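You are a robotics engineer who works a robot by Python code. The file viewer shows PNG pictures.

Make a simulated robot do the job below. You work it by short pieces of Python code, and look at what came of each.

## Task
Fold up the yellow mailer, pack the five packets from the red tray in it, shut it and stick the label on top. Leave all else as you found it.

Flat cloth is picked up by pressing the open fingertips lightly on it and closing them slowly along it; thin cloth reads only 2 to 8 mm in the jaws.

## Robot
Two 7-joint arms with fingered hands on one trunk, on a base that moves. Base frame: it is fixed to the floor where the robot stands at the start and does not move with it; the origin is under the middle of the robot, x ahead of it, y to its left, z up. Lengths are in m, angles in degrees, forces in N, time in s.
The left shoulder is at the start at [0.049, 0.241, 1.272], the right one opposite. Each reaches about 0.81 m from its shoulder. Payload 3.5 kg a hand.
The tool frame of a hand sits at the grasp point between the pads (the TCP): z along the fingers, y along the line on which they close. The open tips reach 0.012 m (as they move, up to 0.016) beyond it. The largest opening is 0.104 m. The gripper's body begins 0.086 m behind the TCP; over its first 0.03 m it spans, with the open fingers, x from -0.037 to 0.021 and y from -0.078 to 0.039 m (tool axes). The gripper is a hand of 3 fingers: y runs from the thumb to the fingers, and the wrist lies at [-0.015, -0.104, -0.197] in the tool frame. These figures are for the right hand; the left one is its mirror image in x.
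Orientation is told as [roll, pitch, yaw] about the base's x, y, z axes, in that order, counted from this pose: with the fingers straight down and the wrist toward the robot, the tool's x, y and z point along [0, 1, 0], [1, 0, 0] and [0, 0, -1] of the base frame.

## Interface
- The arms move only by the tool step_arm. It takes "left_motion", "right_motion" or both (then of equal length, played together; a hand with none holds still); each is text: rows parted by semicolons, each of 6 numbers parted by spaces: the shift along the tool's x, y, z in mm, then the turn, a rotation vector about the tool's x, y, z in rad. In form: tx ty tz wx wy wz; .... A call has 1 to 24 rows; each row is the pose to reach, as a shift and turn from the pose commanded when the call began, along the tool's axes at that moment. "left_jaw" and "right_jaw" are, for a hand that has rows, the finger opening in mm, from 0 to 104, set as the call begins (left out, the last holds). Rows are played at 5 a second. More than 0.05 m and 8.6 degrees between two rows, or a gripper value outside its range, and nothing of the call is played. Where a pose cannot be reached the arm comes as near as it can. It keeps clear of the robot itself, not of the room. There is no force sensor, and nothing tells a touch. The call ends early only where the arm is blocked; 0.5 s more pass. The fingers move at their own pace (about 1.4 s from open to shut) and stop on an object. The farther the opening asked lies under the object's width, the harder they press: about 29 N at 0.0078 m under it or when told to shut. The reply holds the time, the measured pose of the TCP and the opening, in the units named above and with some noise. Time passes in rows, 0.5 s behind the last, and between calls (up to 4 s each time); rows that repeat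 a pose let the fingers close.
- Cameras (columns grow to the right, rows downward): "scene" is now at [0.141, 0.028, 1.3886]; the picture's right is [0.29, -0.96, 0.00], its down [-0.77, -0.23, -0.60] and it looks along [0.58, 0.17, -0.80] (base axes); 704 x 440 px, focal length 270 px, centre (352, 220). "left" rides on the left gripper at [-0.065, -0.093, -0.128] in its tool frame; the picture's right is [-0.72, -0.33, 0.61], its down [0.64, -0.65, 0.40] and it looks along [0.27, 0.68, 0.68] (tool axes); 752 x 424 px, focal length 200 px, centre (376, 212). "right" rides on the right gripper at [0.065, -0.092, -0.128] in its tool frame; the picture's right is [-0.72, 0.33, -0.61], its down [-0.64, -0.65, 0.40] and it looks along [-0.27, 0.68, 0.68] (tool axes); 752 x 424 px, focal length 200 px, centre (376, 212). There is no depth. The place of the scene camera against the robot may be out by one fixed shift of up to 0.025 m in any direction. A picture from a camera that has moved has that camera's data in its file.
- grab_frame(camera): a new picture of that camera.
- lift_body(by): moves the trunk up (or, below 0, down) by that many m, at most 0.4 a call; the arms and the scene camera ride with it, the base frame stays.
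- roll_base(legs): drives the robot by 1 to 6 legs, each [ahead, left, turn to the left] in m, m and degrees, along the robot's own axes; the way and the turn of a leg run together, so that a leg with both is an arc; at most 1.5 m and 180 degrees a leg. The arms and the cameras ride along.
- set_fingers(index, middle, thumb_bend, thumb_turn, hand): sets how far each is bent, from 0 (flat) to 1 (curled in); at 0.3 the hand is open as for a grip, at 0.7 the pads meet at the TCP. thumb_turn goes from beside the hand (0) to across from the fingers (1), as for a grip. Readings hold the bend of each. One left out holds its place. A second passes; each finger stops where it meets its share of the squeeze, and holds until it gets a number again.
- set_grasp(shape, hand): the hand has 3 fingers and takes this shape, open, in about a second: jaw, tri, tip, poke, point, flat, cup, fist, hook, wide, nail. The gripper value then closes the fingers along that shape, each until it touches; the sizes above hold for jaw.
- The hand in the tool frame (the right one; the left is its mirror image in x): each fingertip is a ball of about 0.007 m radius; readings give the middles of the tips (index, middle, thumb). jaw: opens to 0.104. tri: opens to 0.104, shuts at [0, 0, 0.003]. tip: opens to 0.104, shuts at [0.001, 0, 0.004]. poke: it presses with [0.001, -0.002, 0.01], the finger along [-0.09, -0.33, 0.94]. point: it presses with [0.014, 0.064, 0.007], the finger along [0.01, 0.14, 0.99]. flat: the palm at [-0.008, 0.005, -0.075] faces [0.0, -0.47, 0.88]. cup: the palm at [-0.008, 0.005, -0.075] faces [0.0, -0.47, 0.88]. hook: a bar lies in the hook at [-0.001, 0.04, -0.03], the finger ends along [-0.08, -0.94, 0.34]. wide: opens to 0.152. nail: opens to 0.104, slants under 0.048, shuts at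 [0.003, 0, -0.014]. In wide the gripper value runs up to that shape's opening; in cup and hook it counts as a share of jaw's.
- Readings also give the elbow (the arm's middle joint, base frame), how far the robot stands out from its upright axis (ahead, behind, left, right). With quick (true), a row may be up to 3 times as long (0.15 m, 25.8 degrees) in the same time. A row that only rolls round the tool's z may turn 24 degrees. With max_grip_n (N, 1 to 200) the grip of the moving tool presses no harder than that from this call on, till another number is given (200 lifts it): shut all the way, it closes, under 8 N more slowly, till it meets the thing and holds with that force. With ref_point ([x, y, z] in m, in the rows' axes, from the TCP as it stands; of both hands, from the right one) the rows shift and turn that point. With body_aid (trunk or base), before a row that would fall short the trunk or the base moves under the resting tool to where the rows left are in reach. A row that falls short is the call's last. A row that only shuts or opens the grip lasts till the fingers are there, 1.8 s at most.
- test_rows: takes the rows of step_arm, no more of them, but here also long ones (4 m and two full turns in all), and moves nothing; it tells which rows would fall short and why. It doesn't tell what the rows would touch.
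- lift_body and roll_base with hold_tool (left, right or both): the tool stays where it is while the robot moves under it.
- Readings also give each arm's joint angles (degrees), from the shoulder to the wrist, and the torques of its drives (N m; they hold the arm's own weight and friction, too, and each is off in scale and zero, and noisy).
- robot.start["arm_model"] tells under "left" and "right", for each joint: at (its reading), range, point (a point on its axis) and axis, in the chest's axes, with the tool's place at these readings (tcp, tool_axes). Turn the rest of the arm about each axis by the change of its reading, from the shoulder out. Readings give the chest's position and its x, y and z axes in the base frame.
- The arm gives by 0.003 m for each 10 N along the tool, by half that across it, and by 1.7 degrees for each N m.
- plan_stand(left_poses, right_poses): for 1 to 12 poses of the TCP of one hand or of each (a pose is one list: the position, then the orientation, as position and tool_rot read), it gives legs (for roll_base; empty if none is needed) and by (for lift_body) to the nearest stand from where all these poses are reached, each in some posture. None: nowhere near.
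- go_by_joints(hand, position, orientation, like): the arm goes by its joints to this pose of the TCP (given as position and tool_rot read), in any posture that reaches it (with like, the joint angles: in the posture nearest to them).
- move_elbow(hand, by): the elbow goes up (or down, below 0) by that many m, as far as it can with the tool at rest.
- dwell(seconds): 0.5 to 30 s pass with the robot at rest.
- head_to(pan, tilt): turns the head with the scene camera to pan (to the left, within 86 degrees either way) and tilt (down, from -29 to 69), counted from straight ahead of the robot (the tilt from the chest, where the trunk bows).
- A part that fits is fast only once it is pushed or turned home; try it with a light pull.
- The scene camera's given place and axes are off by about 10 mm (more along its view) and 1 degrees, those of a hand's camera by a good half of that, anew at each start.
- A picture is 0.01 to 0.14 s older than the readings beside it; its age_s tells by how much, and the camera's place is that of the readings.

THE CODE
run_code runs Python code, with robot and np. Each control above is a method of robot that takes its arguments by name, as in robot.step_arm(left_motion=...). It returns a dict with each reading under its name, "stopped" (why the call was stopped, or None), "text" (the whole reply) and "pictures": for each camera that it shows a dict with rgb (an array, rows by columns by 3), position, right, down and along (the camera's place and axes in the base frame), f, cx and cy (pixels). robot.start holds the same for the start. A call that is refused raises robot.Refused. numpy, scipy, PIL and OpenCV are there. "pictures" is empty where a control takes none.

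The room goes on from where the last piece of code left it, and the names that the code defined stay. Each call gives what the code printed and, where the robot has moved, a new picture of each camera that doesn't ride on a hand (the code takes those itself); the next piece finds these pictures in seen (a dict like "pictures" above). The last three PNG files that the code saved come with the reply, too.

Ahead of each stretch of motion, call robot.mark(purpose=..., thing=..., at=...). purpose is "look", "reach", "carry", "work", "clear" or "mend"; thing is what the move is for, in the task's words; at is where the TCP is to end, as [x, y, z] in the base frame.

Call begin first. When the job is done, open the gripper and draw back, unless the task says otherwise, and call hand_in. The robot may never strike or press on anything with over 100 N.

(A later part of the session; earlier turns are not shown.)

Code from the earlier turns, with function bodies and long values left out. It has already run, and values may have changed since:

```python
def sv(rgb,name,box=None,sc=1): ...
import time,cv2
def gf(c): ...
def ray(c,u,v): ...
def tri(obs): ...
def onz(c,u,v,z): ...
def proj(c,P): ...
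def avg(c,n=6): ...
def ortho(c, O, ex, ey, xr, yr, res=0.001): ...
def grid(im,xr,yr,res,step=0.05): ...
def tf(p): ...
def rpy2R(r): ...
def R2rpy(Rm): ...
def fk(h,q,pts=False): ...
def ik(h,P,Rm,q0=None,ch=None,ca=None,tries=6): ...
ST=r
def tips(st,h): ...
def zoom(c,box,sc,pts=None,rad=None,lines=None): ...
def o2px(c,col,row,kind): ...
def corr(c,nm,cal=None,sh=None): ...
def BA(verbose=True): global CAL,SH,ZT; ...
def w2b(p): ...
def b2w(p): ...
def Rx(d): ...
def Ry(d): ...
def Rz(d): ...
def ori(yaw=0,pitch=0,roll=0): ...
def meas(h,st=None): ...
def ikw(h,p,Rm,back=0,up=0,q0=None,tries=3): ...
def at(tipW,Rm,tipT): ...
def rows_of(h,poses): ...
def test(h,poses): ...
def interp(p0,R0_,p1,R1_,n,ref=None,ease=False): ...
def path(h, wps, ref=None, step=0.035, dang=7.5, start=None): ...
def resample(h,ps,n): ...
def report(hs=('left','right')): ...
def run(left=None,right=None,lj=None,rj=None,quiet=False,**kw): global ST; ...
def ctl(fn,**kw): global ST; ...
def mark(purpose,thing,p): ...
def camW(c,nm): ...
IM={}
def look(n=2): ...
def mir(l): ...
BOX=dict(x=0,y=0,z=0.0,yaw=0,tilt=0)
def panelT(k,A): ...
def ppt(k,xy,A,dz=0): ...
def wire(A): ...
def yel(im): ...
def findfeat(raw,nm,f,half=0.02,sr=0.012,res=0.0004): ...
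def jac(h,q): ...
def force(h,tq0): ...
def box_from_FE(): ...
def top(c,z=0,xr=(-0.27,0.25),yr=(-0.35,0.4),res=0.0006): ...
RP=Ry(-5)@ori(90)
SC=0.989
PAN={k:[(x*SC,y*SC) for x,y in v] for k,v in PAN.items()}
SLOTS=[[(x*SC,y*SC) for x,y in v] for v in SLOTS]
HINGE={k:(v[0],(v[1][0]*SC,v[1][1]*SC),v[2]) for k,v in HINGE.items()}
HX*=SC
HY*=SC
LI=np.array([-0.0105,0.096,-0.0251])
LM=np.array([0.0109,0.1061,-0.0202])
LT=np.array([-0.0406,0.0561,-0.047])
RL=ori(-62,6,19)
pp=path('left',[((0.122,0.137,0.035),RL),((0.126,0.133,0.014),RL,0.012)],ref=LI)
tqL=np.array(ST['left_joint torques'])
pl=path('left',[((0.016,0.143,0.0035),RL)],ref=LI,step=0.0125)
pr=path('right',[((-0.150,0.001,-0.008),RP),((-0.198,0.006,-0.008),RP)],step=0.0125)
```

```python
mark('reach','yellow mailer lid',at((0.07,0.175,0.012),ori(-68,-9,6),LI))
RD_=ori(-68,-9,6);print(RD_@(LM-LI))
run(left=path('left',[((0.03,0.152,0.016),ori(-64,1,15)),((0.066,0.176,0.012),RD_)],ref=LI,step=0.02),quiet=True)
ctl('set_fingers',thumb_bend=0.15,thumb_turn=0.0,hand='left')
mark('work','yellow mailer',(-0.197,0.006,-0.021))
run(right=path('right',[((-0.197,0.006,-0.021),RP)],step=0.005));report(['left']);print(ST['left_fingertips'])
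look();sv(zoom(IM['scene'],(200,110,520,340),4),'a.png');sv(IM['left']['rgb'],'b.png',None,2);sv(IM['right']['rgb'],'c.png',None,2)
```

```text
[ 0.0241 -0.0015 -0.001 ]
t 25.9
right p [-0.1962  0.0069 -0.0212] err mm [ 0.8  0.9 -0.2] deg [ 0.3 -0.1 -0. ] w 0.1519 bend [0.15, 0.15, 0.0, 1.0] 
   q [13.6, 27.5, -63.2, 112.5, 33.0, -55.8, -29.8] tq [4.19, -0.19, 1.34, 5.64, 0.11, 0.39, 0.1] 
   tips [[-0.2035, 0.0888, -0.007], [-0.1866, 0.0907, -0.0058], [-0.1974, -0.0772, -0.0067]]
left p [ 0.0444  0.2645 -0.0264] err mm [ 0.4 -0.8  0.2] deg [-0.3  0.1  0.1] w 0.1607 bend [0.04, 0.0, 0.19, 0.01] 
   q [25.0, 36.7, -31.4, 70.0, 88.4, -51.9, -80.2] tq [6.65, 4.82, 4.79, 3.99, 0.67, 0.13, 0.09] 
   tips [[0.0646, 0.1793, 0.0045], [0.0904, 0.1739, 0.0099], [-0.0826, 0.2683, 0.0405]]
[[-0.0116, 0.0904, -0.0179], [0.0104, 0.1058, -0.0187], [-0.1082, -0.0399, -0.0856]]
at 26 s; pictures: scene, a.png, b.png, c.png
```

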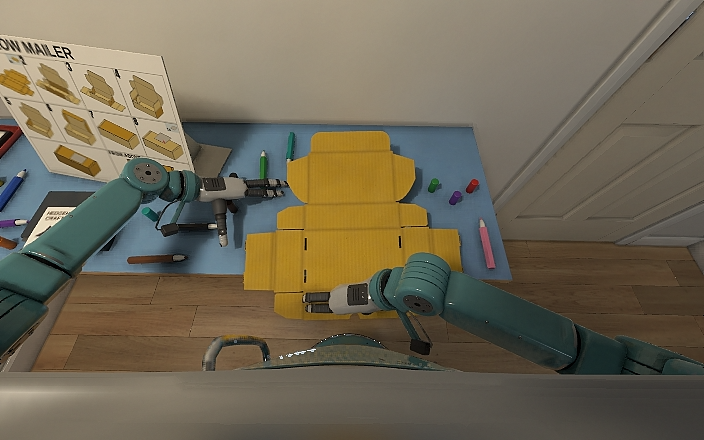

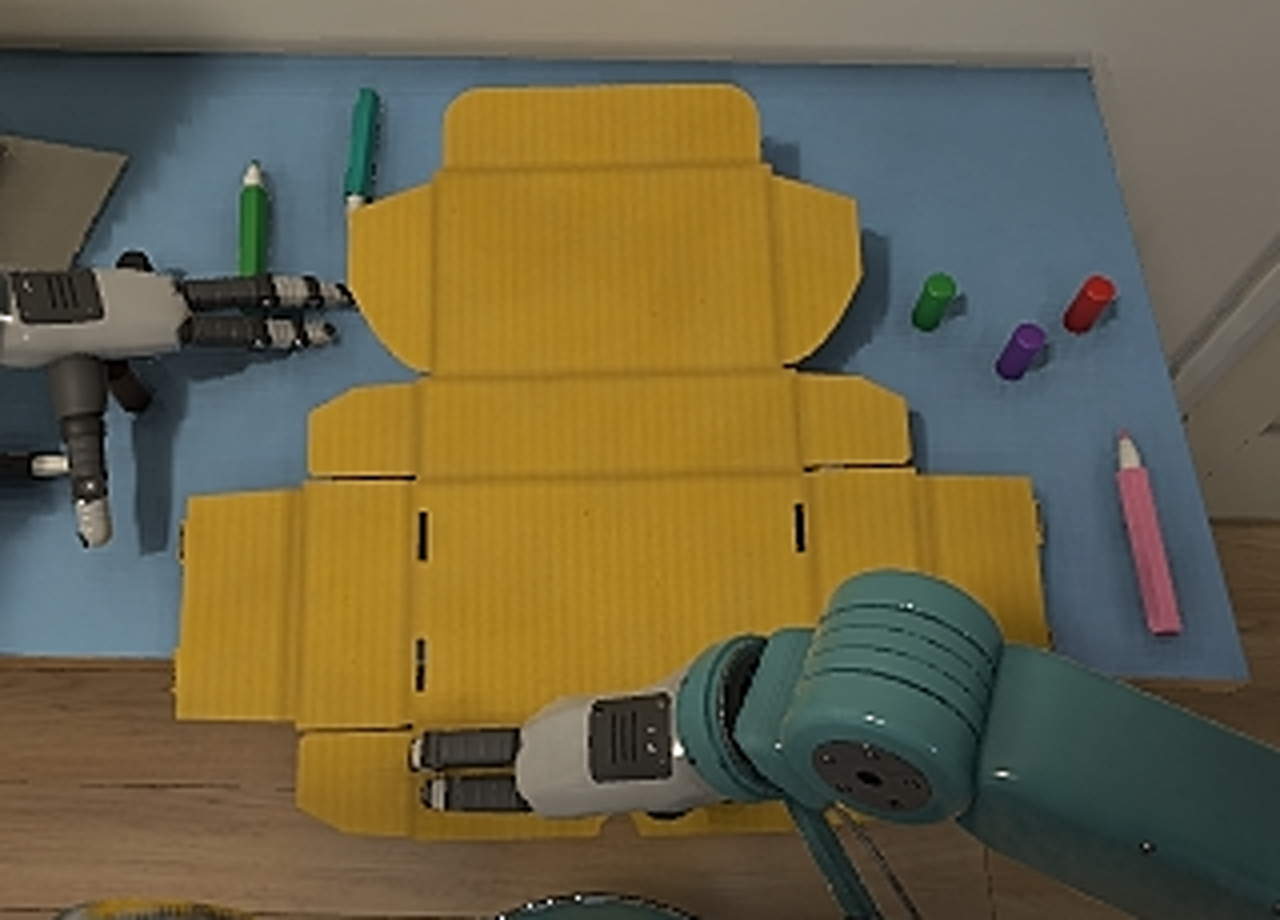

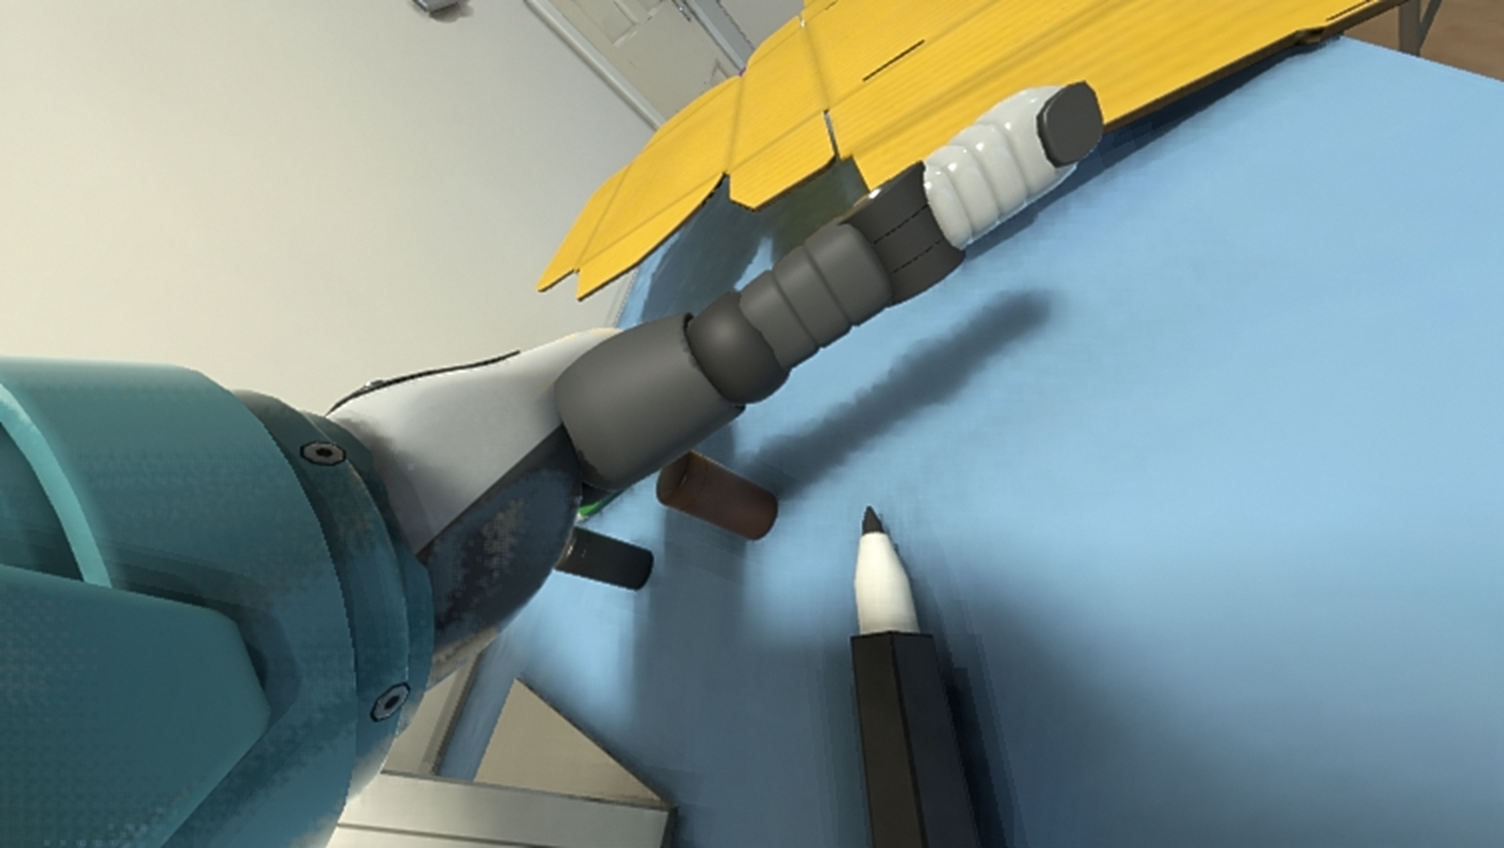

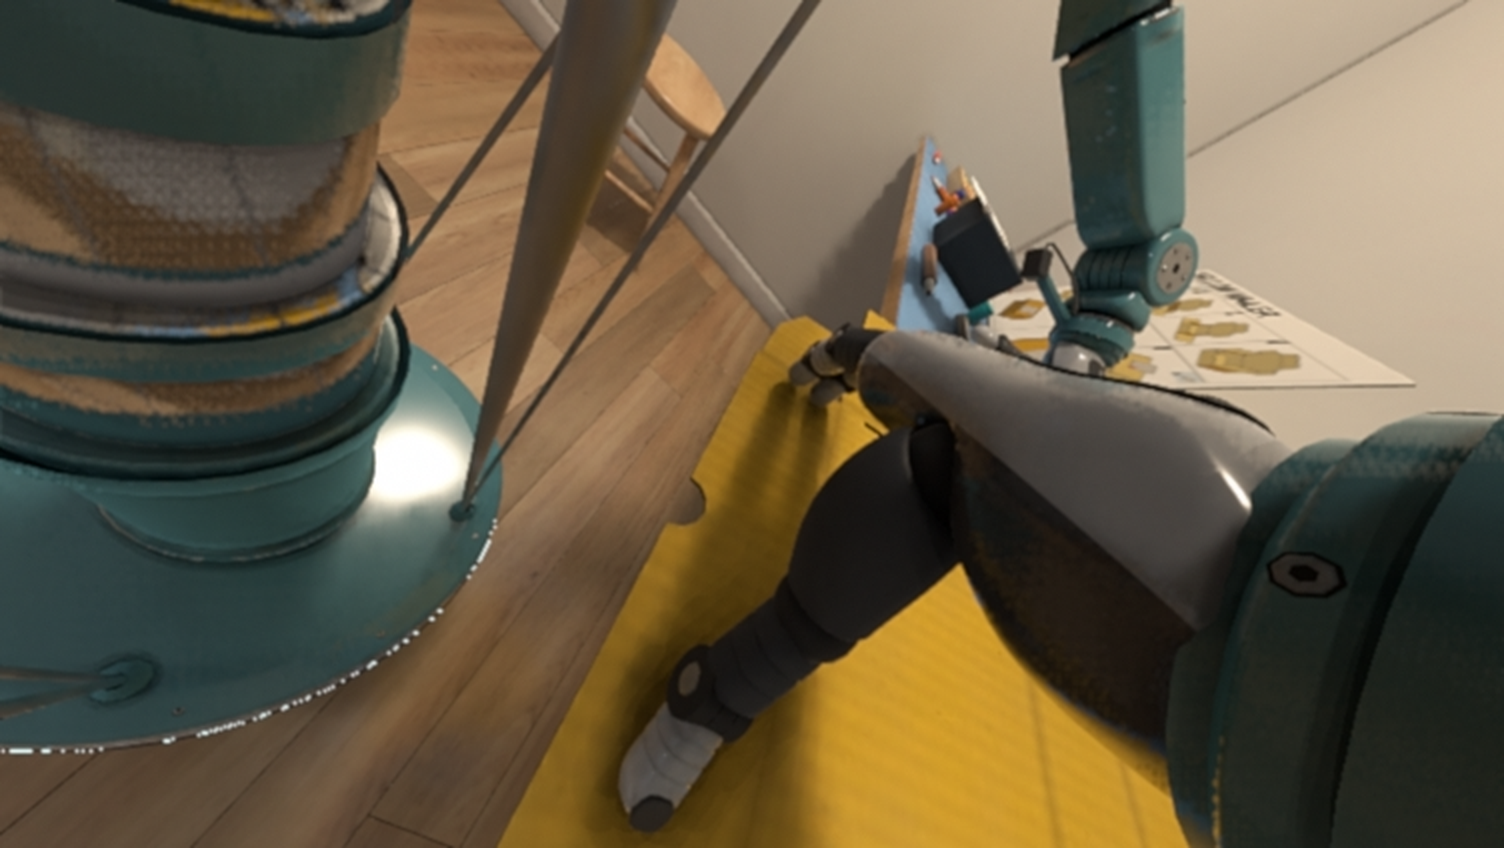

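```python
from scipy.ndimage import map_coordinates
def edgemap(c):
    im=np.asarray(c['rgb']).astype('float32');im2=cv2.resize(im,None,fx=2,fy=2,interpolation=cv2.INTER_CUBIC)
    y=yel(im2);lum=np.log(im2.mean(2).clip(1,None)+15)
    g=lambda a:np.hypot(cv2.Sobel(a,cv2.CV_32F,1,0),cv2.Sobel(a,cv2.CV_32F,0,1))/8
    near=cv2.dilate((y>0.8).astype('uint8'),np.ones((7,7),'uint8'))
    e=np.maximum(np.tanh(g(cv2.GaussianBlur(y,(0,0),1))/0.08),0.8*np.tanh(g(cv2.GaussianBlur(lum,(0,0),1))/0.04))*near
    return [cv2.GaussianBlur(e,(0,0),sg) for sg in(6,3,1)]
SAMP={}
for k,v in PAN.items():
    v=np.array(v+v[:1]);o=[]
    for p,q in zip(v[:-1],v[1:]):
        n=max(1,int(np.linalg.norm(q-p)/0.005));o+=[p+(q-p)*(i+.5)/n for i in range(n)]
    SAMP[k]=np.c_[np.array(o),np.zeros(len(o))]
SAMP['base']=np.vstack([SAMP['base']]+[np.c_[np.linspace(v[i],v[j],5),np.zeros(5)] for v in SLOTS for i,j in((0,3),(1,2))])
from matplotlib.path import Path as MP
PP={k:MP(v) for k,v in PAN.items()}
def model_pts(A):
    T={k:panelT(k,A) for k in PAN};return T,np.vstack([SAMP[k]@T[k][0].T+T[k][1] for k in PAN])
def visible(c,T,P):
    o=c['position'];vis=((P-o)@c['along'])>0.02
    for k,(Rm,t) in T.items():
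        ol=Rm.T@(o-t);Pl=(P-t)@Rm;d=Pl-ol
        with np.errstate(all='ignore'): u=-ol[2]/d[:,2]
        m=(u>0)&(u<1)&((1-u)*np.linalg.norm(d,axis=1)>0.006)&(np.abs(Pl[:,2])>0.002)
        if m.any(): vis[np.where(m)[0][PP[k].contains_points((ol+d[m]*u[m,None])[:,:2])]]=False
    return vis
def fit(keys,cams=('scene','left','right'),A=None,levels=(0,1,2),span=1.0):
    A=BOX if A is None else A;E={n:edgemap(IM[n]) for n in cams}
    def score(B,lv):
        T,P=model_pts(B);s_=0
        for n in cams:
            c=IM[n];v=visible(c,T,P)
            if v.any():
                uv=proj(c,P[v])*2-0.5;s_+=map_coordinates(E[n][lv],[uv[:,1],uv[:,0]],order=1,cval=0).sum()
        return s_
    for lv in levels:
        for it in range(2):
            for k in keys:
                st=(0.002 if k in'xyz' else 0.7 if k in('yaw','tilt') else 3)*(1,0.5,0.25)[lv]*(span if lv==0 else 1)
                c0=A.get(k,0);vals=[c0+st*i for i in range(-3,4)];sc=[score({**A,k:v},lv) for v in vals];A[k]=vals[int(np.argmax(sc))]
    print({k:round(float(v),4) for k,v in A.items()})
def show(sbox=(200,90,520,340),ssc=4,w=True,hs=('left','right')):
    ln=wire(BOX) if w else None
    sv(zoom(IM['scene'],sbox,ssc,lines=ln),'a.png')
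    for h,n in zip(hs,'bc'): sv(zoom(IM[h],(0,0,752,424),2,lines=ln),n+'.png')
BOX.update(x=-0.1,y=0.003,yaw=2.6,tilt=12,B=-2,lid=-1)
fit(['tilt','x','y','yaw','B','lid'],('scene','left'));show(hs=('left',))
print([ppt('DL',p,BOX).round(3) for p in PAN['DL']])
```

```text
Traceback (most recent call last):
  File "code27", line 17, in <module>
    from matplotlib.path import Path as MP
ModuleNotFoundError: No module named 'matplotlib'
at 26 s; pictures: none, as the robot has not moved
```

```python
def inpoly(v,P):
    v=np.array(v);x,y=P[:,0:1],P[:,1:2];x1,y1=v[:,0],v[:,1];x2,y2=np.roll(x1,-1),np.roll(y1,-1)
    with np.errstate(all='ignore'): return (((y1>y)!=(y2>y))&(x<(x2-x1)*(y-y1)/(y2-y1)+x1)).sum(1)%2==1
def model_pts(A):
    T={k:panelT(k,A) for k in PAN};return T,np.vstack([SAMP[k]@T[k][0].T+T[k][1] for k in PAN])
def visible(c,T,P):
    o=c['position'];vis=((P-o)@c['along'])>0.02
    for k,(Rm,t) in T.items():
        ol=Rm.T@(o-t);Pl=(P-t)@Rm;d=Pl-ol
        with np.errstate(all='ignore'): u=-ol[2]/d[:,2]
        m=(u>0)&(u<1)&((1-u)*np.linalg.norm(d,axis=1)>0.006)&(np.abs(Pl[:,2])>0.002)
        if m.any(): vis[np.where(m)[0][inpoly(PAN[k],(ol+d[m]*u[m,None])[:,:2])]]=False
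    return vis
def fit(keys,cams=('scene','left','right'),A=None,levels=(0,1,2),span=1.0):
    A=BOX if A is None else A;E={n:edgemap(IM[n]) for n in cams}
    def score(B,lv):
        T,P=model_pts(B);s_=0
        for n in cams:
            c=IM[n];v=visible(c,T,P)
            if v.any():
                uv=proj(c,P[v])*2-0.5;s_+=map_coordinates(E[n][lv],[uv[:,1],uv[:,0]],order=1,cval=0).sum()
        return s_
    for lv in levels:
        for it in range(2):
            for k in keys:
                st=(0.002 if k in('x','y','z') else 0.7 if k in('yaw','tilt') else 3)*(1,0.5,0.25)[lv]*(span if lv==0 else 1)
                c0=A.get(k,0);vals=[c0+st*i for i in range(-3,4)];sc=[score({**A,k:v},lv) for v in vals];A[k]=vals[int(np.argmax(sc))]
    print({k:round(float(v),4) for k,v in A.items()})
def vwire(c,A):
    T={k:panelT(k,A) for k in PAN};out=[]
    for k,v in list(PAN.items())+[('base',v) for v in SLOTS]:
        v=np.array(v+v[:1])
        for p,q in zip(v[:-1],v[1:]):
            n=max(2,int(np.linalg.norm(q-p)/0.004)+1);P=np.c_[np.linspace(p,q,n),np.zeros(n)]@T[k][0].T+T[k][1];vs=visible(c,T,P)
            out+=[P[i:i+2] for i in range(n-1) if vs[i] and vs[i+1]]
    return out
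def show(sbox=(200,90,520,340),ssc=4,w=True,hs=('left','right')):
    sv(zoom(IM['scene'],sbox,ssc,lines=vwire(IM['scene'],BOX) if w else None),'a.png')
    for h,n in zip(hs,'bc'): sv(zoom(IM[h],(0,0,752,424),2,lines=vwire(IM[h],BOX) if w else None),n+'.png')
BOX.update(x=-0.1,y=0.003,yaw=2.6,tilt=12,B=-2,lid=-1)
t0=time.time();fit(['tilt','x','y','yaw','B','lid'],('scene','left'));show(hs=('left',));print(time.time()-t0)
print([ppt('DL',p,BOX).round(3) for p in PAN['DL']])
```

```text
{'x': -0.102, 'y': 0.0005, 'z': 0.0, 'yaw': 1.9, 'tilt': 13.75, 'B': 4.0, 'lid': -1.0}
6.31845498085022
[array([0.013, 0.101, 0.041]), array([0.014, 0.11 , 0.042]), array([0.021, 0.12 , 0.044]), array([0.038, 0.134, 0.049]), array([0.062, 0.152, 0.056]), array([0.105, 0.154, 0.069]), array([0.122, 0.105, 0.074])]
at 26 s; pictures: a.png, b.png
```

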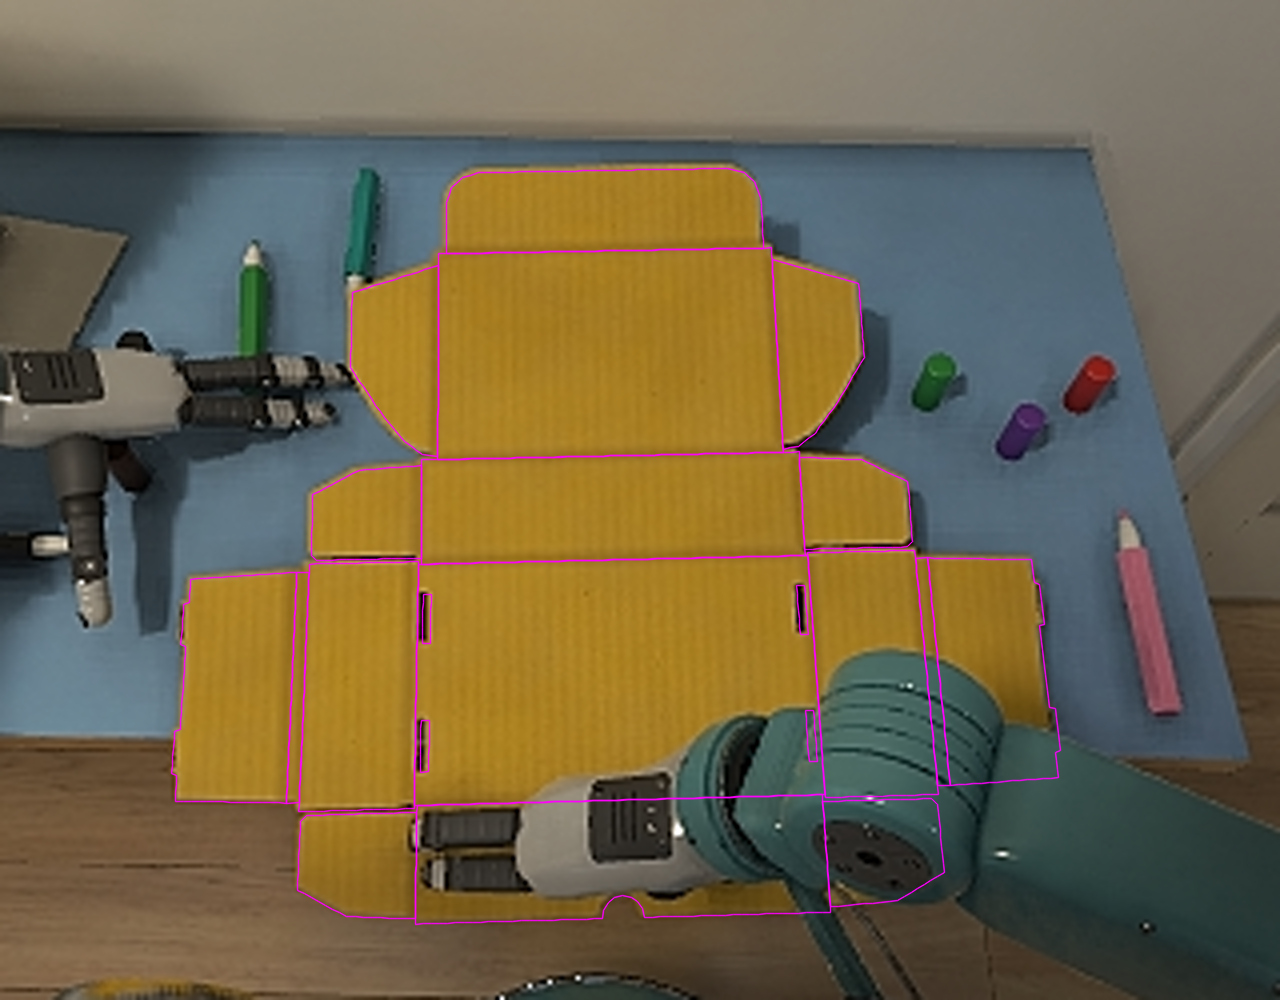

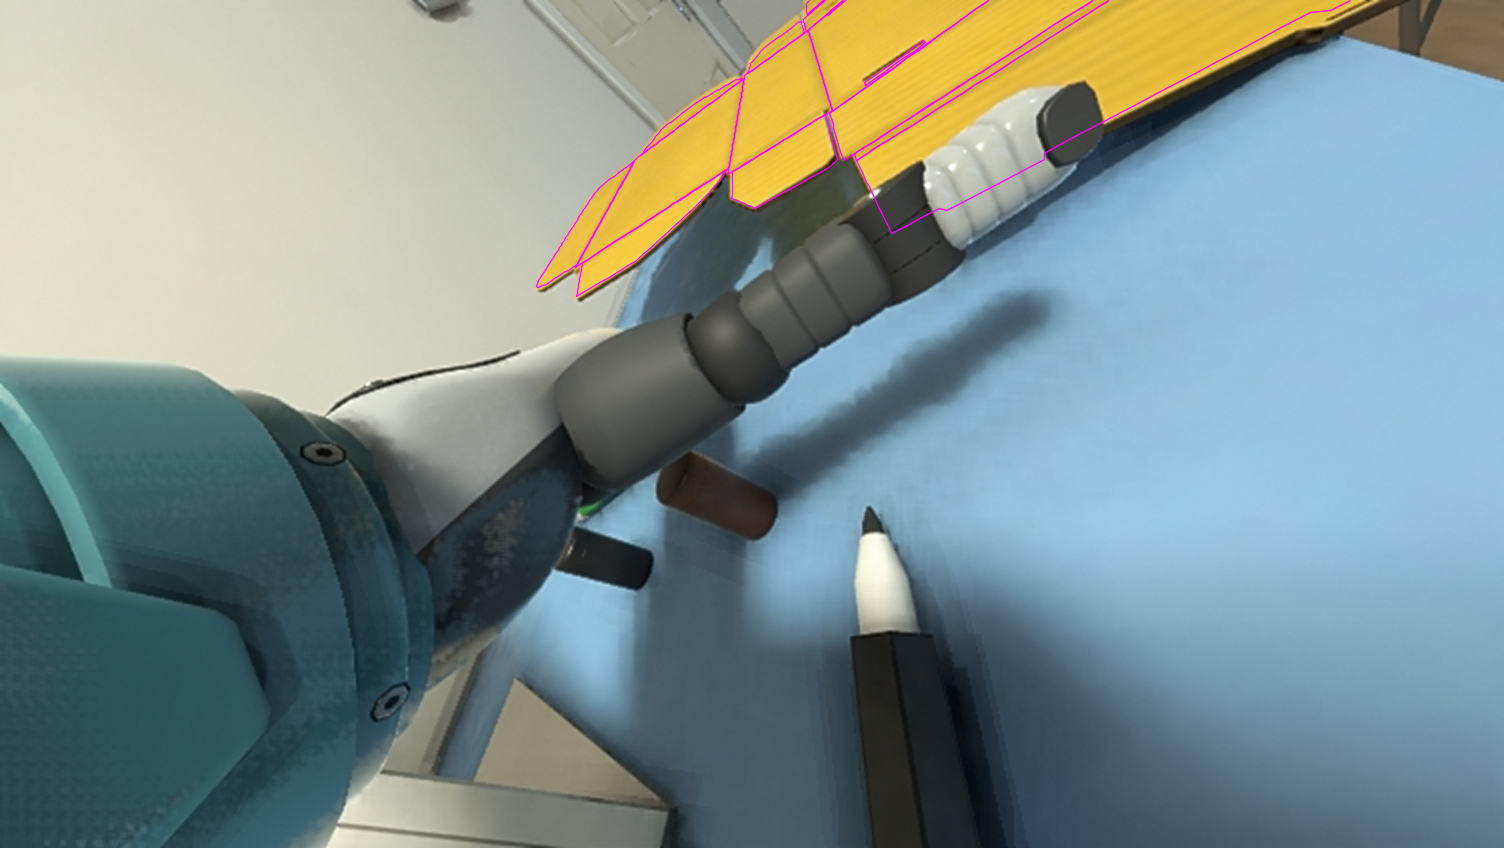

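```python
LI=np.array([-0.0116,0.0904,-0.0179]);LM=np.array([0.0104,0.1058,-0.0187])
RD_=ori(-72,-9,0);print(RD_@(LM-LI))
mark('reach','yellow mailer lid',at((0.056,0.122,0.0085),RD_,LI))
run(left=path('left',[((0.062,0.16,0.0095),ori(-70,-9,3)),((0.056,0.122,0.0085),RD_)],ref=LI,step=0.02))
PINREF=np.array([0.003,0,-0.013]);RPL=Ry(-22)@ori(90)
mark('reach','yellow mailer base',at((-0.098,-0.075,0.002),RPL,PINREF))
pp=path('right',[((-0.195,0.003,0.018),Ry(-8)@ori(90),0.012),((-0.15,-0.04,0.032),Ry(-15)@ori(90)),((-0.10,-0.075,0.028),RPL),((-0.098,-0.075,0.003),RPL,0.009)],ref=PINREF)
run(right=pp)
look();BOX.update(tilt=0,B=12,lid=0);fit(['x','y','yaw','B','lid','DL'],('scene','left'),span=1.5);show()
```

```text
[ 0.0256 -0.0075  0.0032]
t 27.1
left p [ 0.0377  0.2082 -0.0223] err mm [-2.6  0.4  1. ] deg [-0.   0.1  0.1] w 0.1608 bend [0.04, 0.0, 0.18, 0.01] 
   q [30.0, 31.4, -35.7, 67.7, 86.1, -57.3, -75.4] tq [7.0, 3.5, 4.5, 4.5, 0.72, 0.14, 0.11] 
   tips [[0.0535, 0.1224, 0.0095], [0.0791, 0.1149, 0.0127], [-0.0814, 0.2248, 0.0562]]
t 29.6
right p [-0.0887 -0.0744 -0.0052] err mm [1.6 0.6 2.7] deg [0.6 0.1 0.2] w 0.1519 bend [0.13, 0.16, 0.0, 1.0] 
   q [19.1, 40.2, -59.0, 111.7, 38.2, -41.7, -41.5] tq [3.55, 2.34, 0.99, 2.58, -0.03, -0.2, 0.15] 
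   tips [[-0.0998, 0.0094, 0.0087], [-0.0842, 0.0079, 0.0132], [-0.0933, -0.1586, 0.0093]]
{'x': -0.102, 'y': 0.0, 'z': 0.0, 'yaw': 1.55, 'tilt': 0.0, 'B': 22.5, 'lid': -4.5, 'DL': 25.5}
at 30 s; pictures: scene, a.png, b.png, c.png
```

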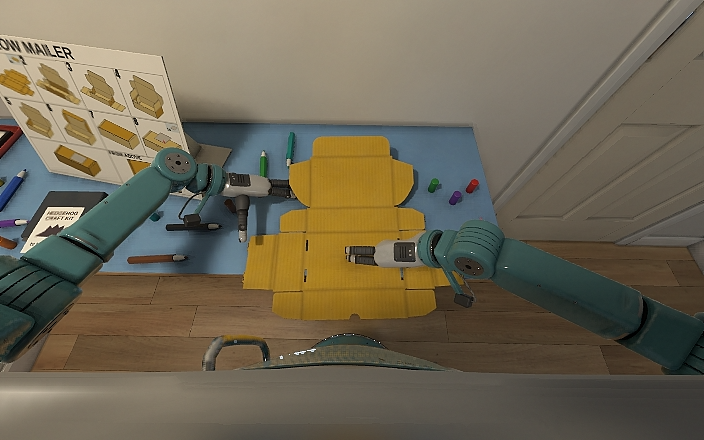

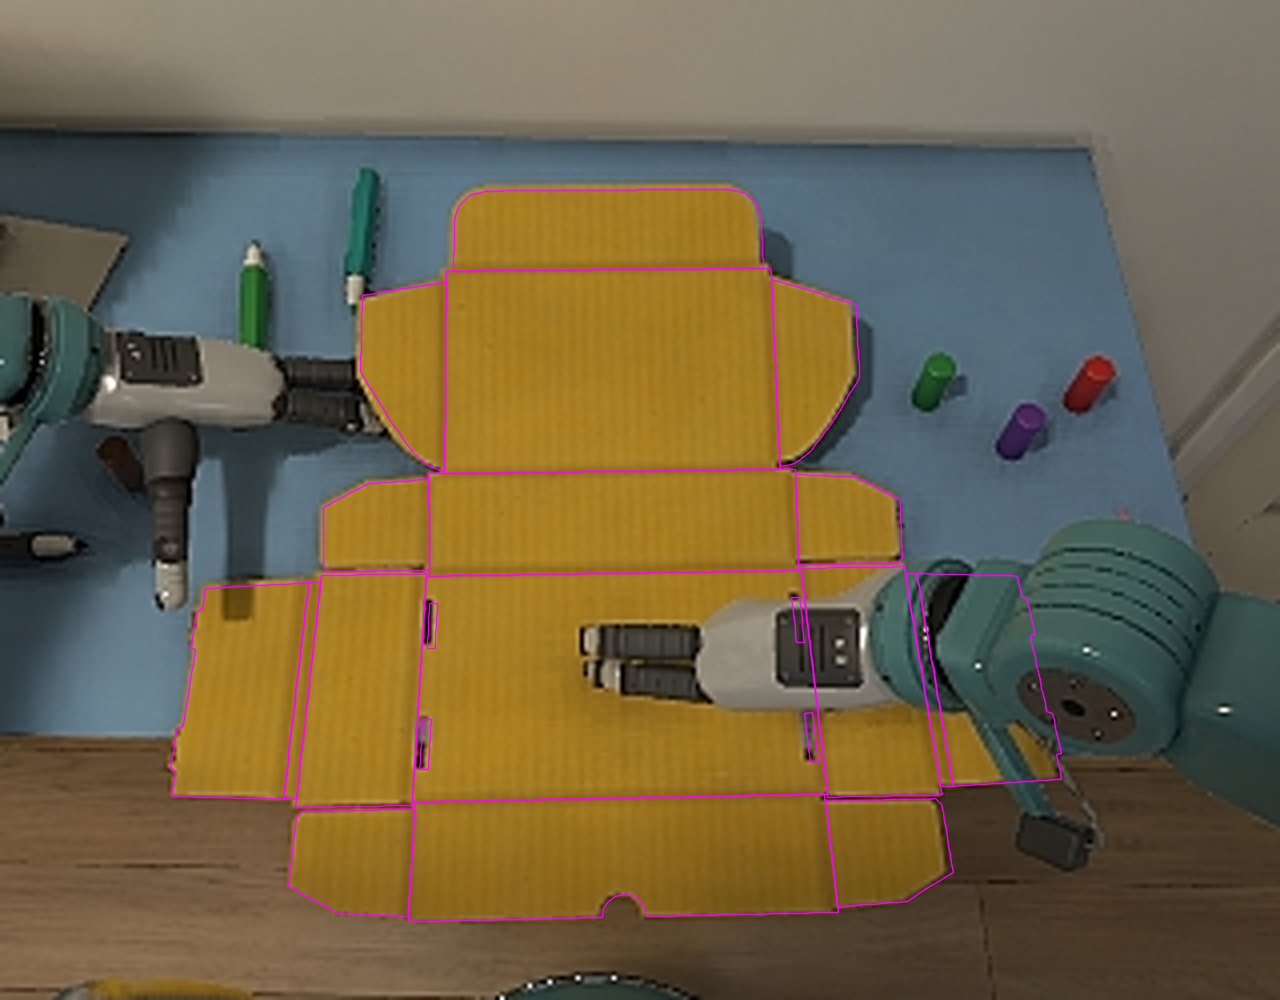

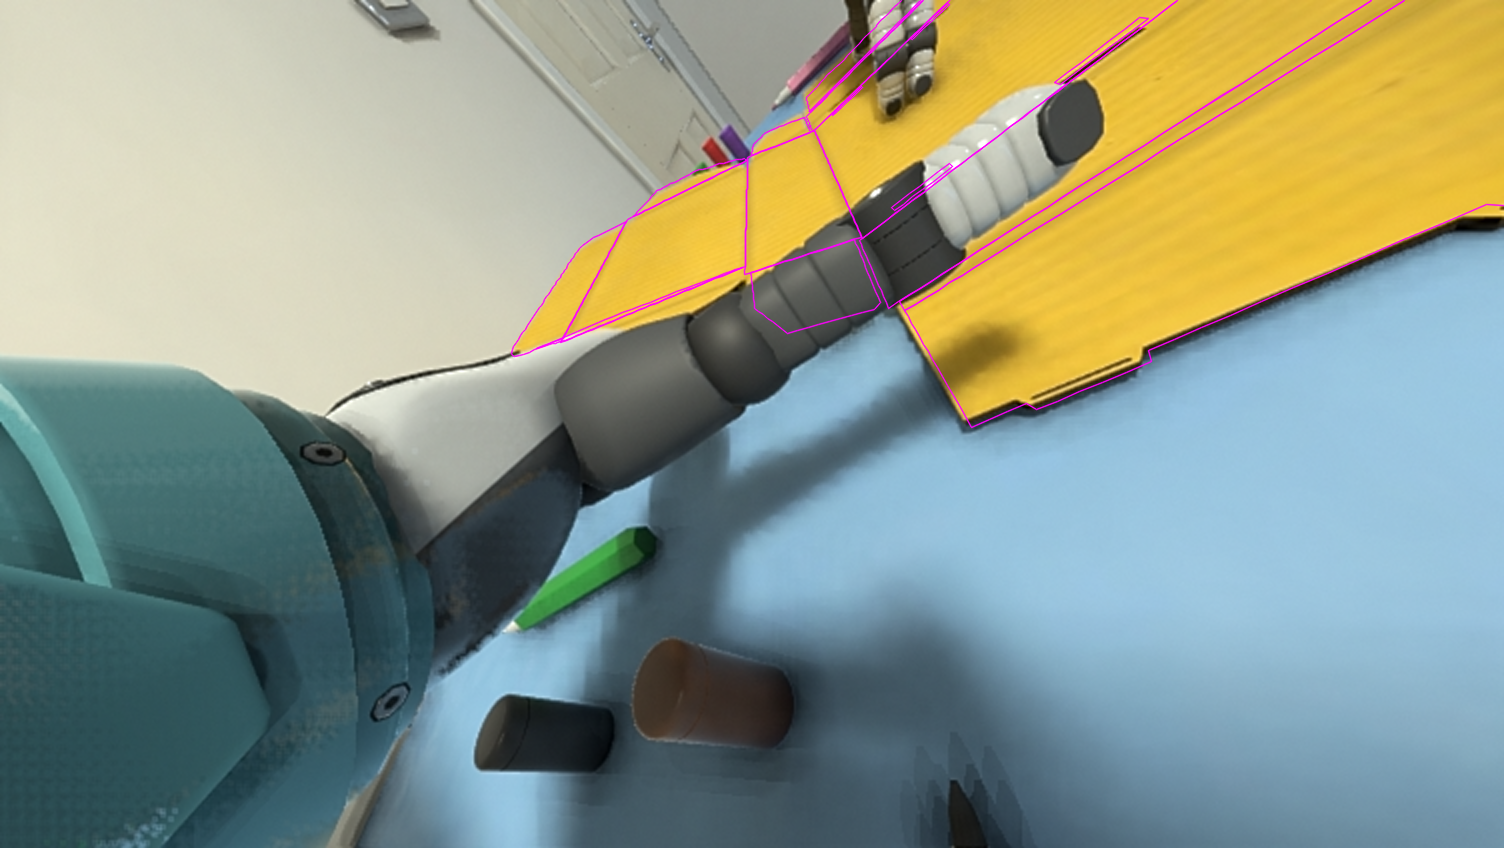

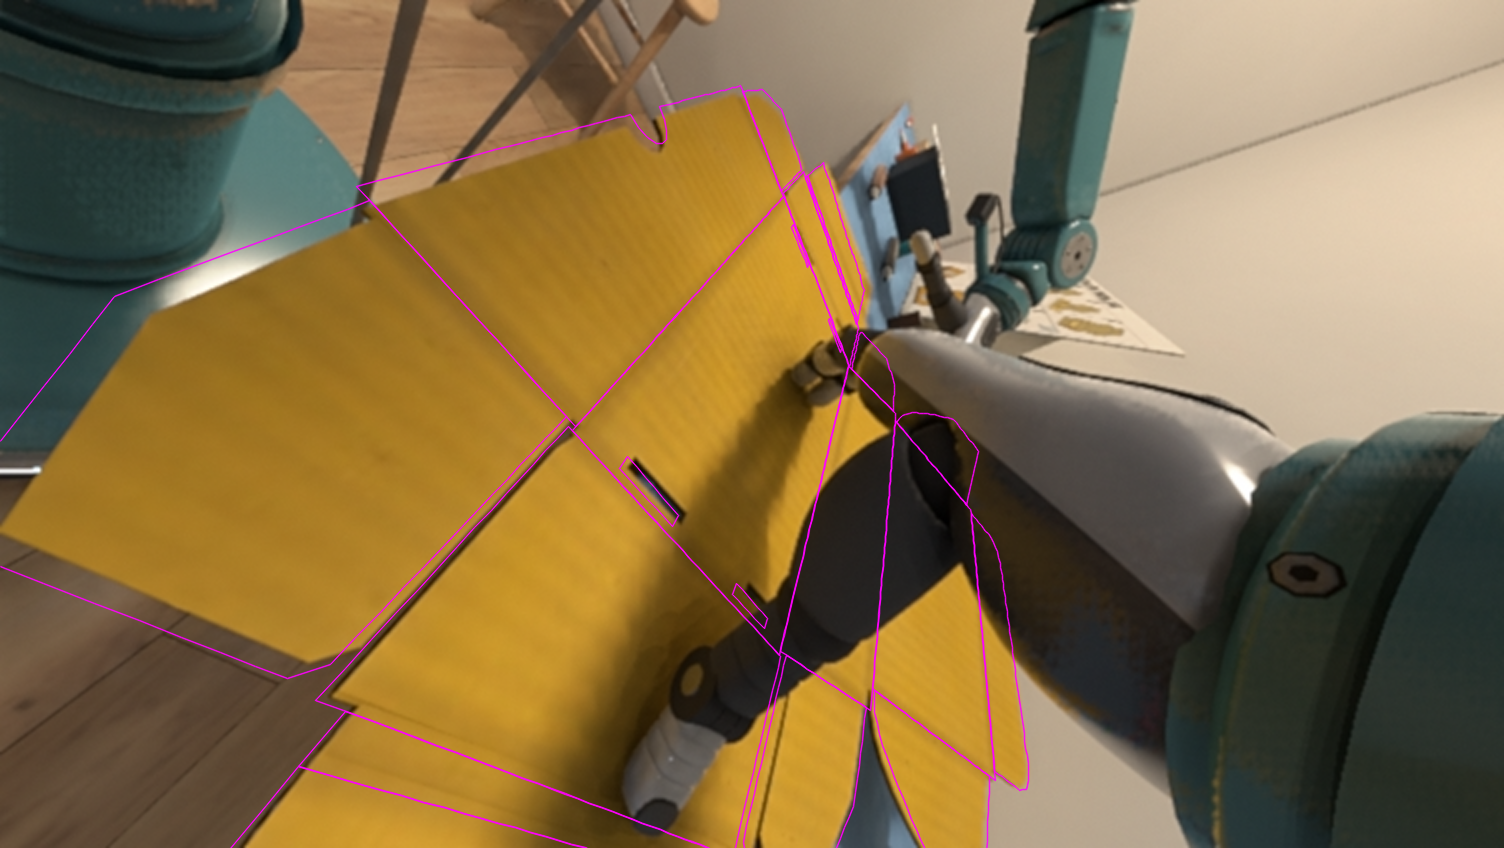

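```python
def arcB(th,r,y,off=0.009):
    A={**BOX,'tilt':0,'B':th,'lid':0};return ppt('B',(HX+r,y),A,-off)
run(right=path('right',[((-0.098,-0.075,0.0),RPL)],ref=PINREF),quiet=True)
wp=[(arcB(22,0.098,0.115),ori(-76,-13)),(arcB(35,0.10,0.105),ori(-82,-18)),(arcB(50,0.10,0.092),ori(-88,-22)),(arcB(65,0.10,0.082),ori(-95,-24))]
mark('work','yellow mailer back wall',at(arcB(110,0.10,0.08),ori(-97,-24),LI))
run(left=path('left',wp,ref=LI,step=0.015));report(['right'])
look();BOX.update(tilt=0,B=65,lid=0,DL=10);fit(['B','lid','DL','x','y','yaw','tilt'],span=1.5);show()
```

```text
t 32.5
left p [0.027  0.1594 0.0364] err mm [-1.1  0.3  2.7] deg [-0.1  0.2  0.2] w 0.1619 bend [0.06, 0.0, 0.17, 0.02] 
   q [38.4, 25.1, -33.7, 56.0, 100.2, -79.9, -97.4] tq [8.06, 1.81, 3.44, 4.4, 1.26, -0.43, 0.1] 
   tips [[0.0108, 0.0856, 0.0876], [0.0308, 0.0704, 0.0966], [-0.0747, 0.2395, 0.0986]]
right p [-0.0881 -0.0733 -0.0063] err mm [2.3 1.7 4.6] deg [ 0.8 -0.1  0.1] w 0.1519 bend [0.13, 0.16, 0.0, 1.0] 
   q [18.9, 39.9, -58.9, 111.3, 37.9, -41.2, -41.4] tq [2.89, 3.01, -0.26, 1.18, 0.08, -0.64, -0.05] 
   tips [[-0.1008, 0.0089, 0.0062], [-0.0835, 0.009, 0.0124], [-0.0934, -0.1578, 0.0057]]
{'x': -0.1, 'y': 0.0, 'z': 0.0, 'yaw': 1.55, 'tilt': 0.35, 'B': 65.0, 'lid': 1.5, 'DL': 9.25}
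at 32 s; pictures: scene, a.png, b.png, c.png
```

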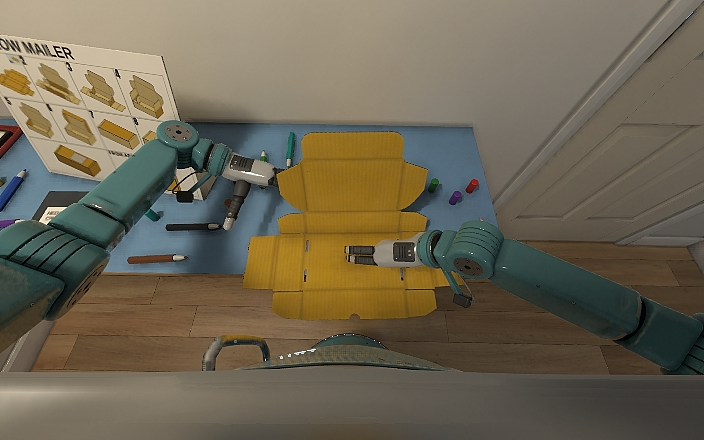

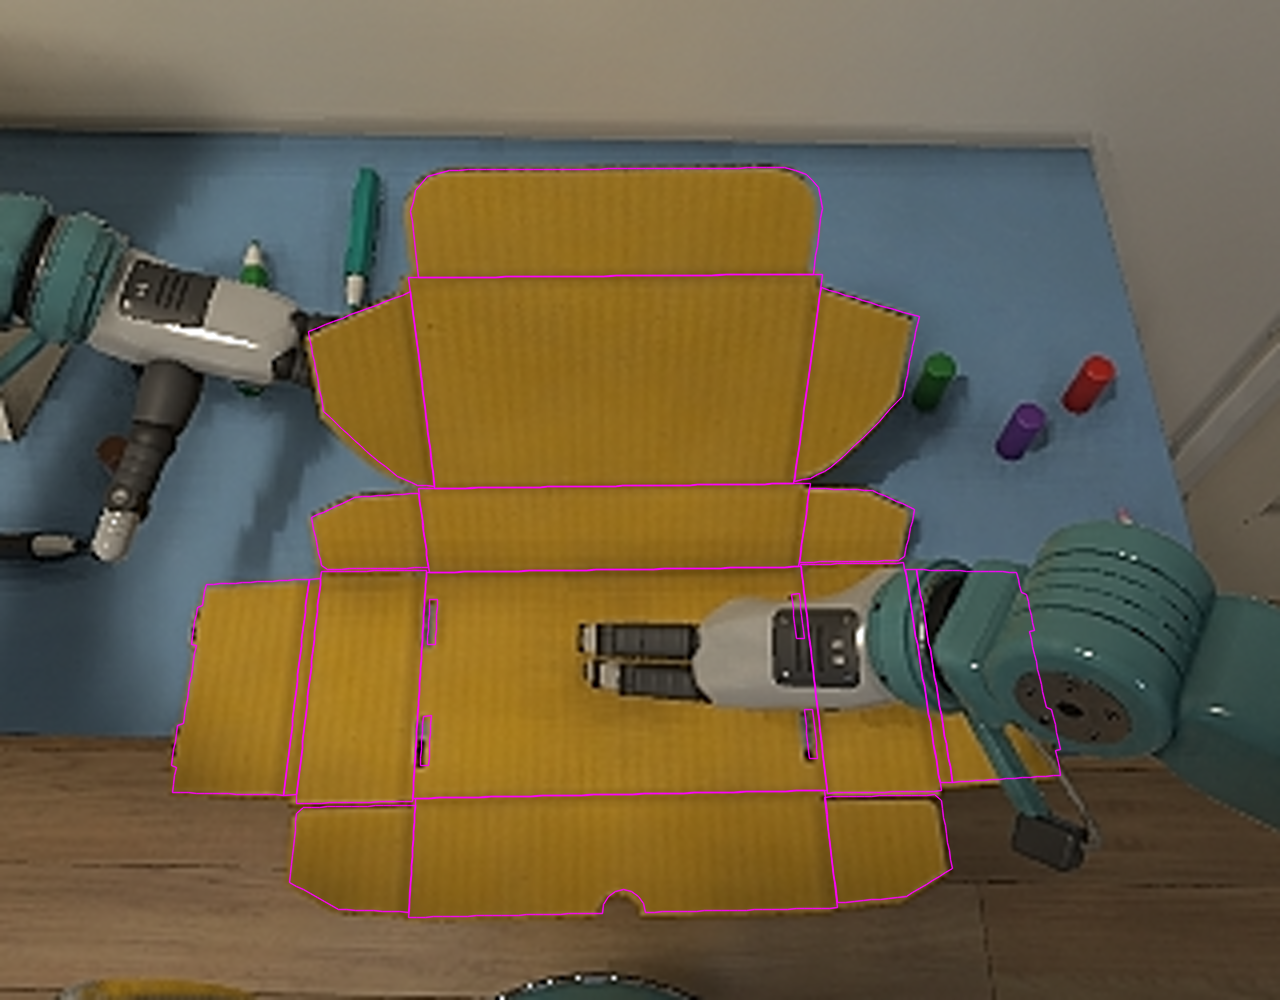

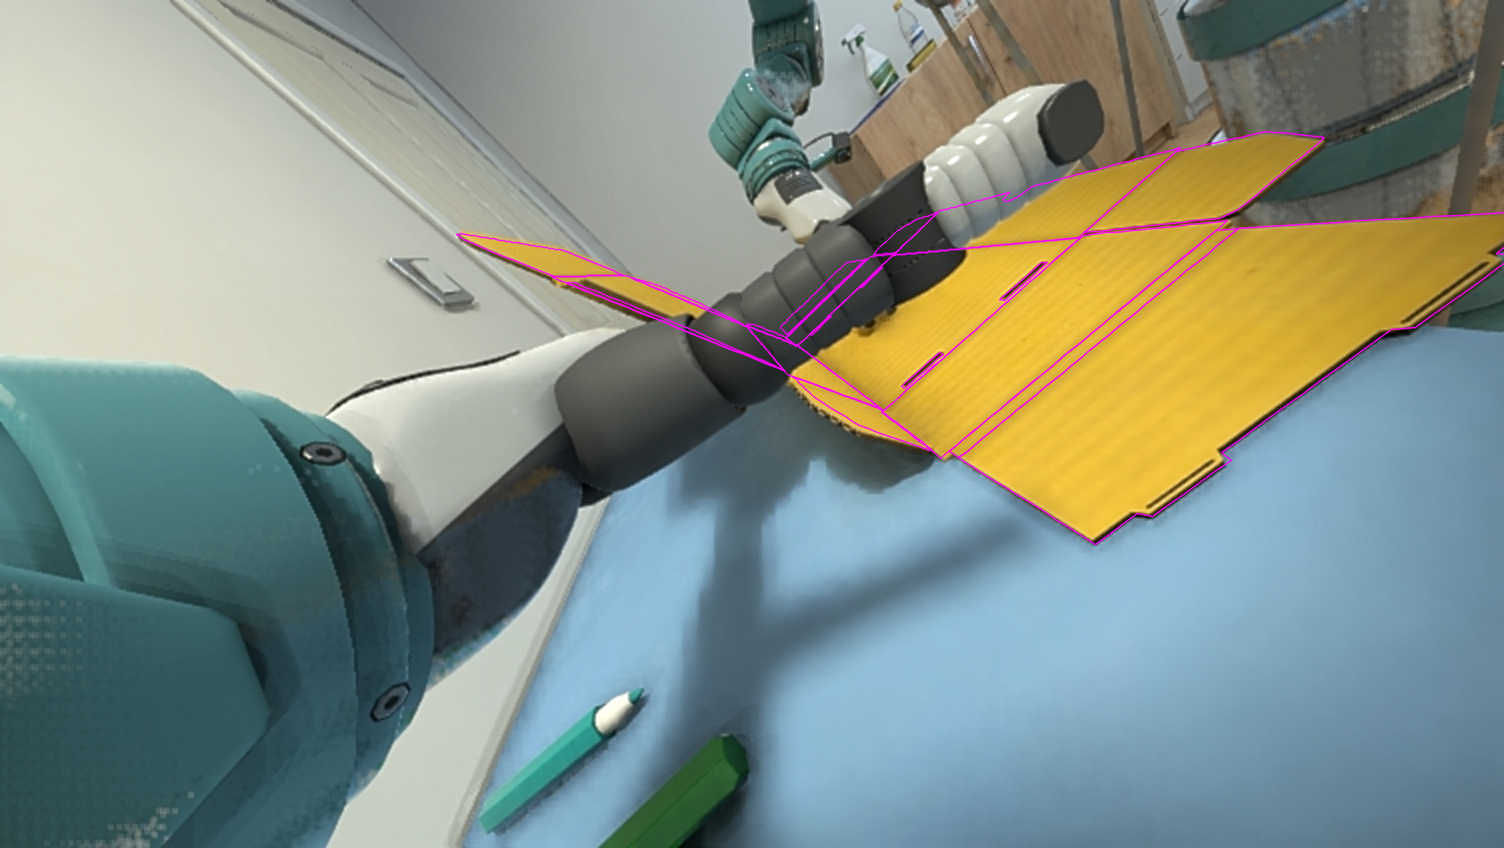

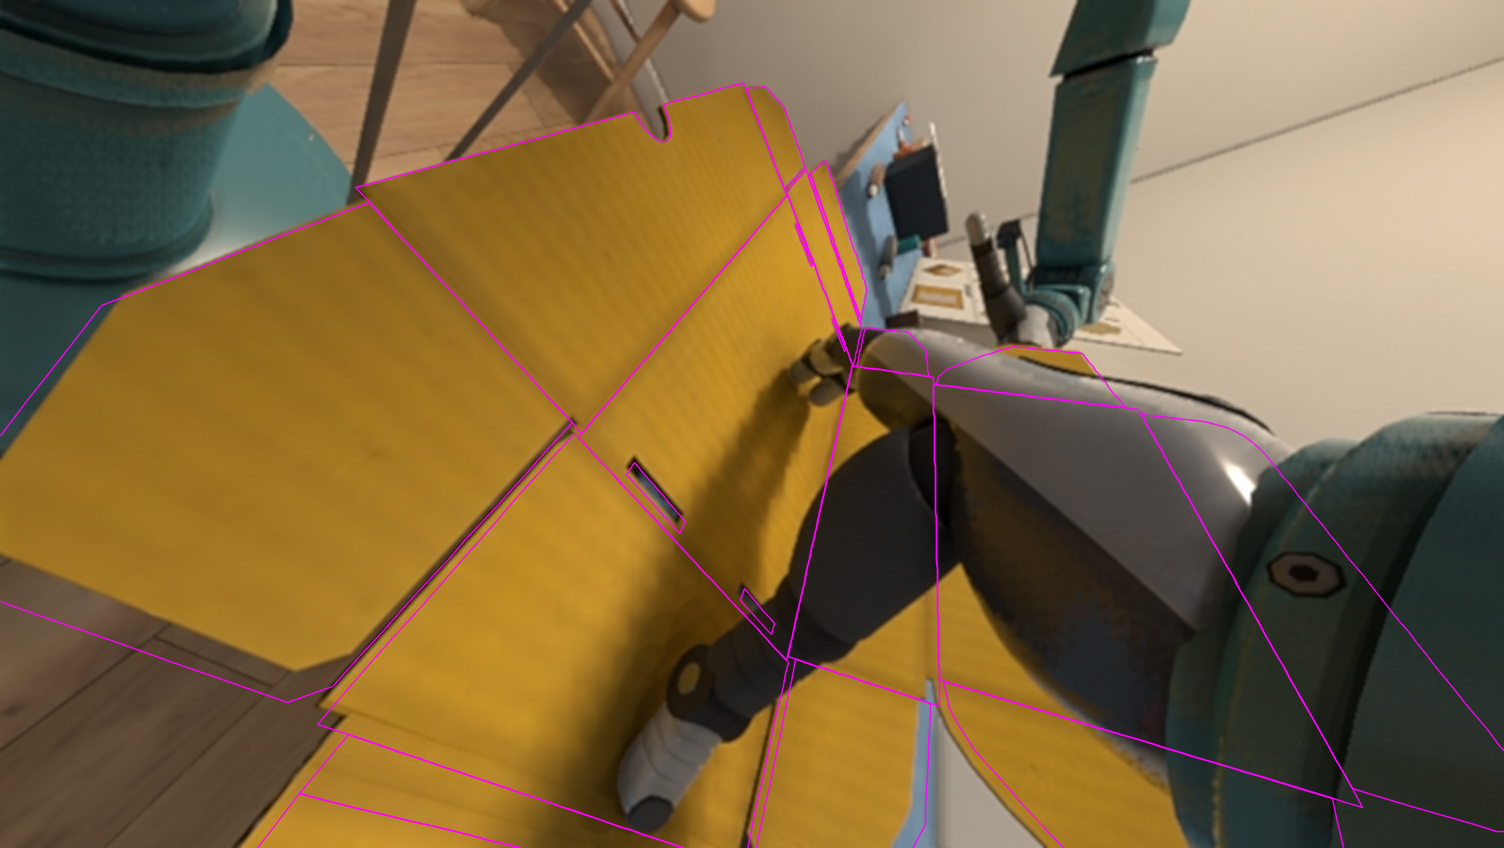

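```python
RLd=ori(-96,-24)
run(left=path('left',[(arcB(t,0.10,0.082),RLd) for t in(80,95,106,115)],ref=LI,step=0.03))
look();BOX.update(B=115,lid=0);fit(['B','lid','DL'],span=1.5)
run(left=path('left',[(arcB(t,0.10,y),RLd) for t,y in((100,0.085),(84,0.09))],ref=LI,step=0.03))
look();BOX.update(B=90,lid=0);fit(['B','lid','DL','DR','x','y','yaw'],span=2);show()
```

```text
t 33.8
left p [-0.0524  0.155   0.0418] err mm [ 0.8 -1.5  0.5] deg [-0.4  0.3  0.4] w 0.1624 bend [0.04, 0.0, 0.17, 0.02] 
   q [22.4, 34.2, -30.9, 82.5, 100.4, -74.4, -88.6] tq [5.42, 3.68, 3.6, 4.3, 1.02, -0.37, 0.02] 
   tips [[-0.0675, 0.0821, 0.0953], [-0.0497, 0.0663, 0.1024], [-0.1527, 0.2369, 0.1038]]
{'x': -0.1, 'y': 0.0, 'z': 0.0, 'yaw': 1.55, 'tilt': 0.35, 'B': 112.0, 'lid': 0.0, 'DL': 1.0}
t 34.6
left p [-0.0005  0.1648  0.0483] err mm [-0.7 -1.1  2.9] deg [-0.3  0.4  0.1] w 0.1617 bend [0.04, 0.0, 0.17, 0.02] 
   q [32.8, 29.4, -31.7, 67.5, 100.5, -80.1, -92.8] tq [7.26, 3.62, 4.0, 4.52, 0.92, -0.21, 0.11] 
   tips [[-0.0181, 0.0917, 0.1021], [0.0018, 0.076, 0.1087], [-0.1005, 0.2471, 0.1106]]
{'x': -0.1005, 'y': 0.001, 'z': 0.0, 'yaw': 1.725, 'tilt': 0.35, 'B': 82.5, 'lid': -1.5, 'DL': 10.0, 'DR': -0.75}
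at 35 s; pictures: scene, a.png, b.png, c.png
```

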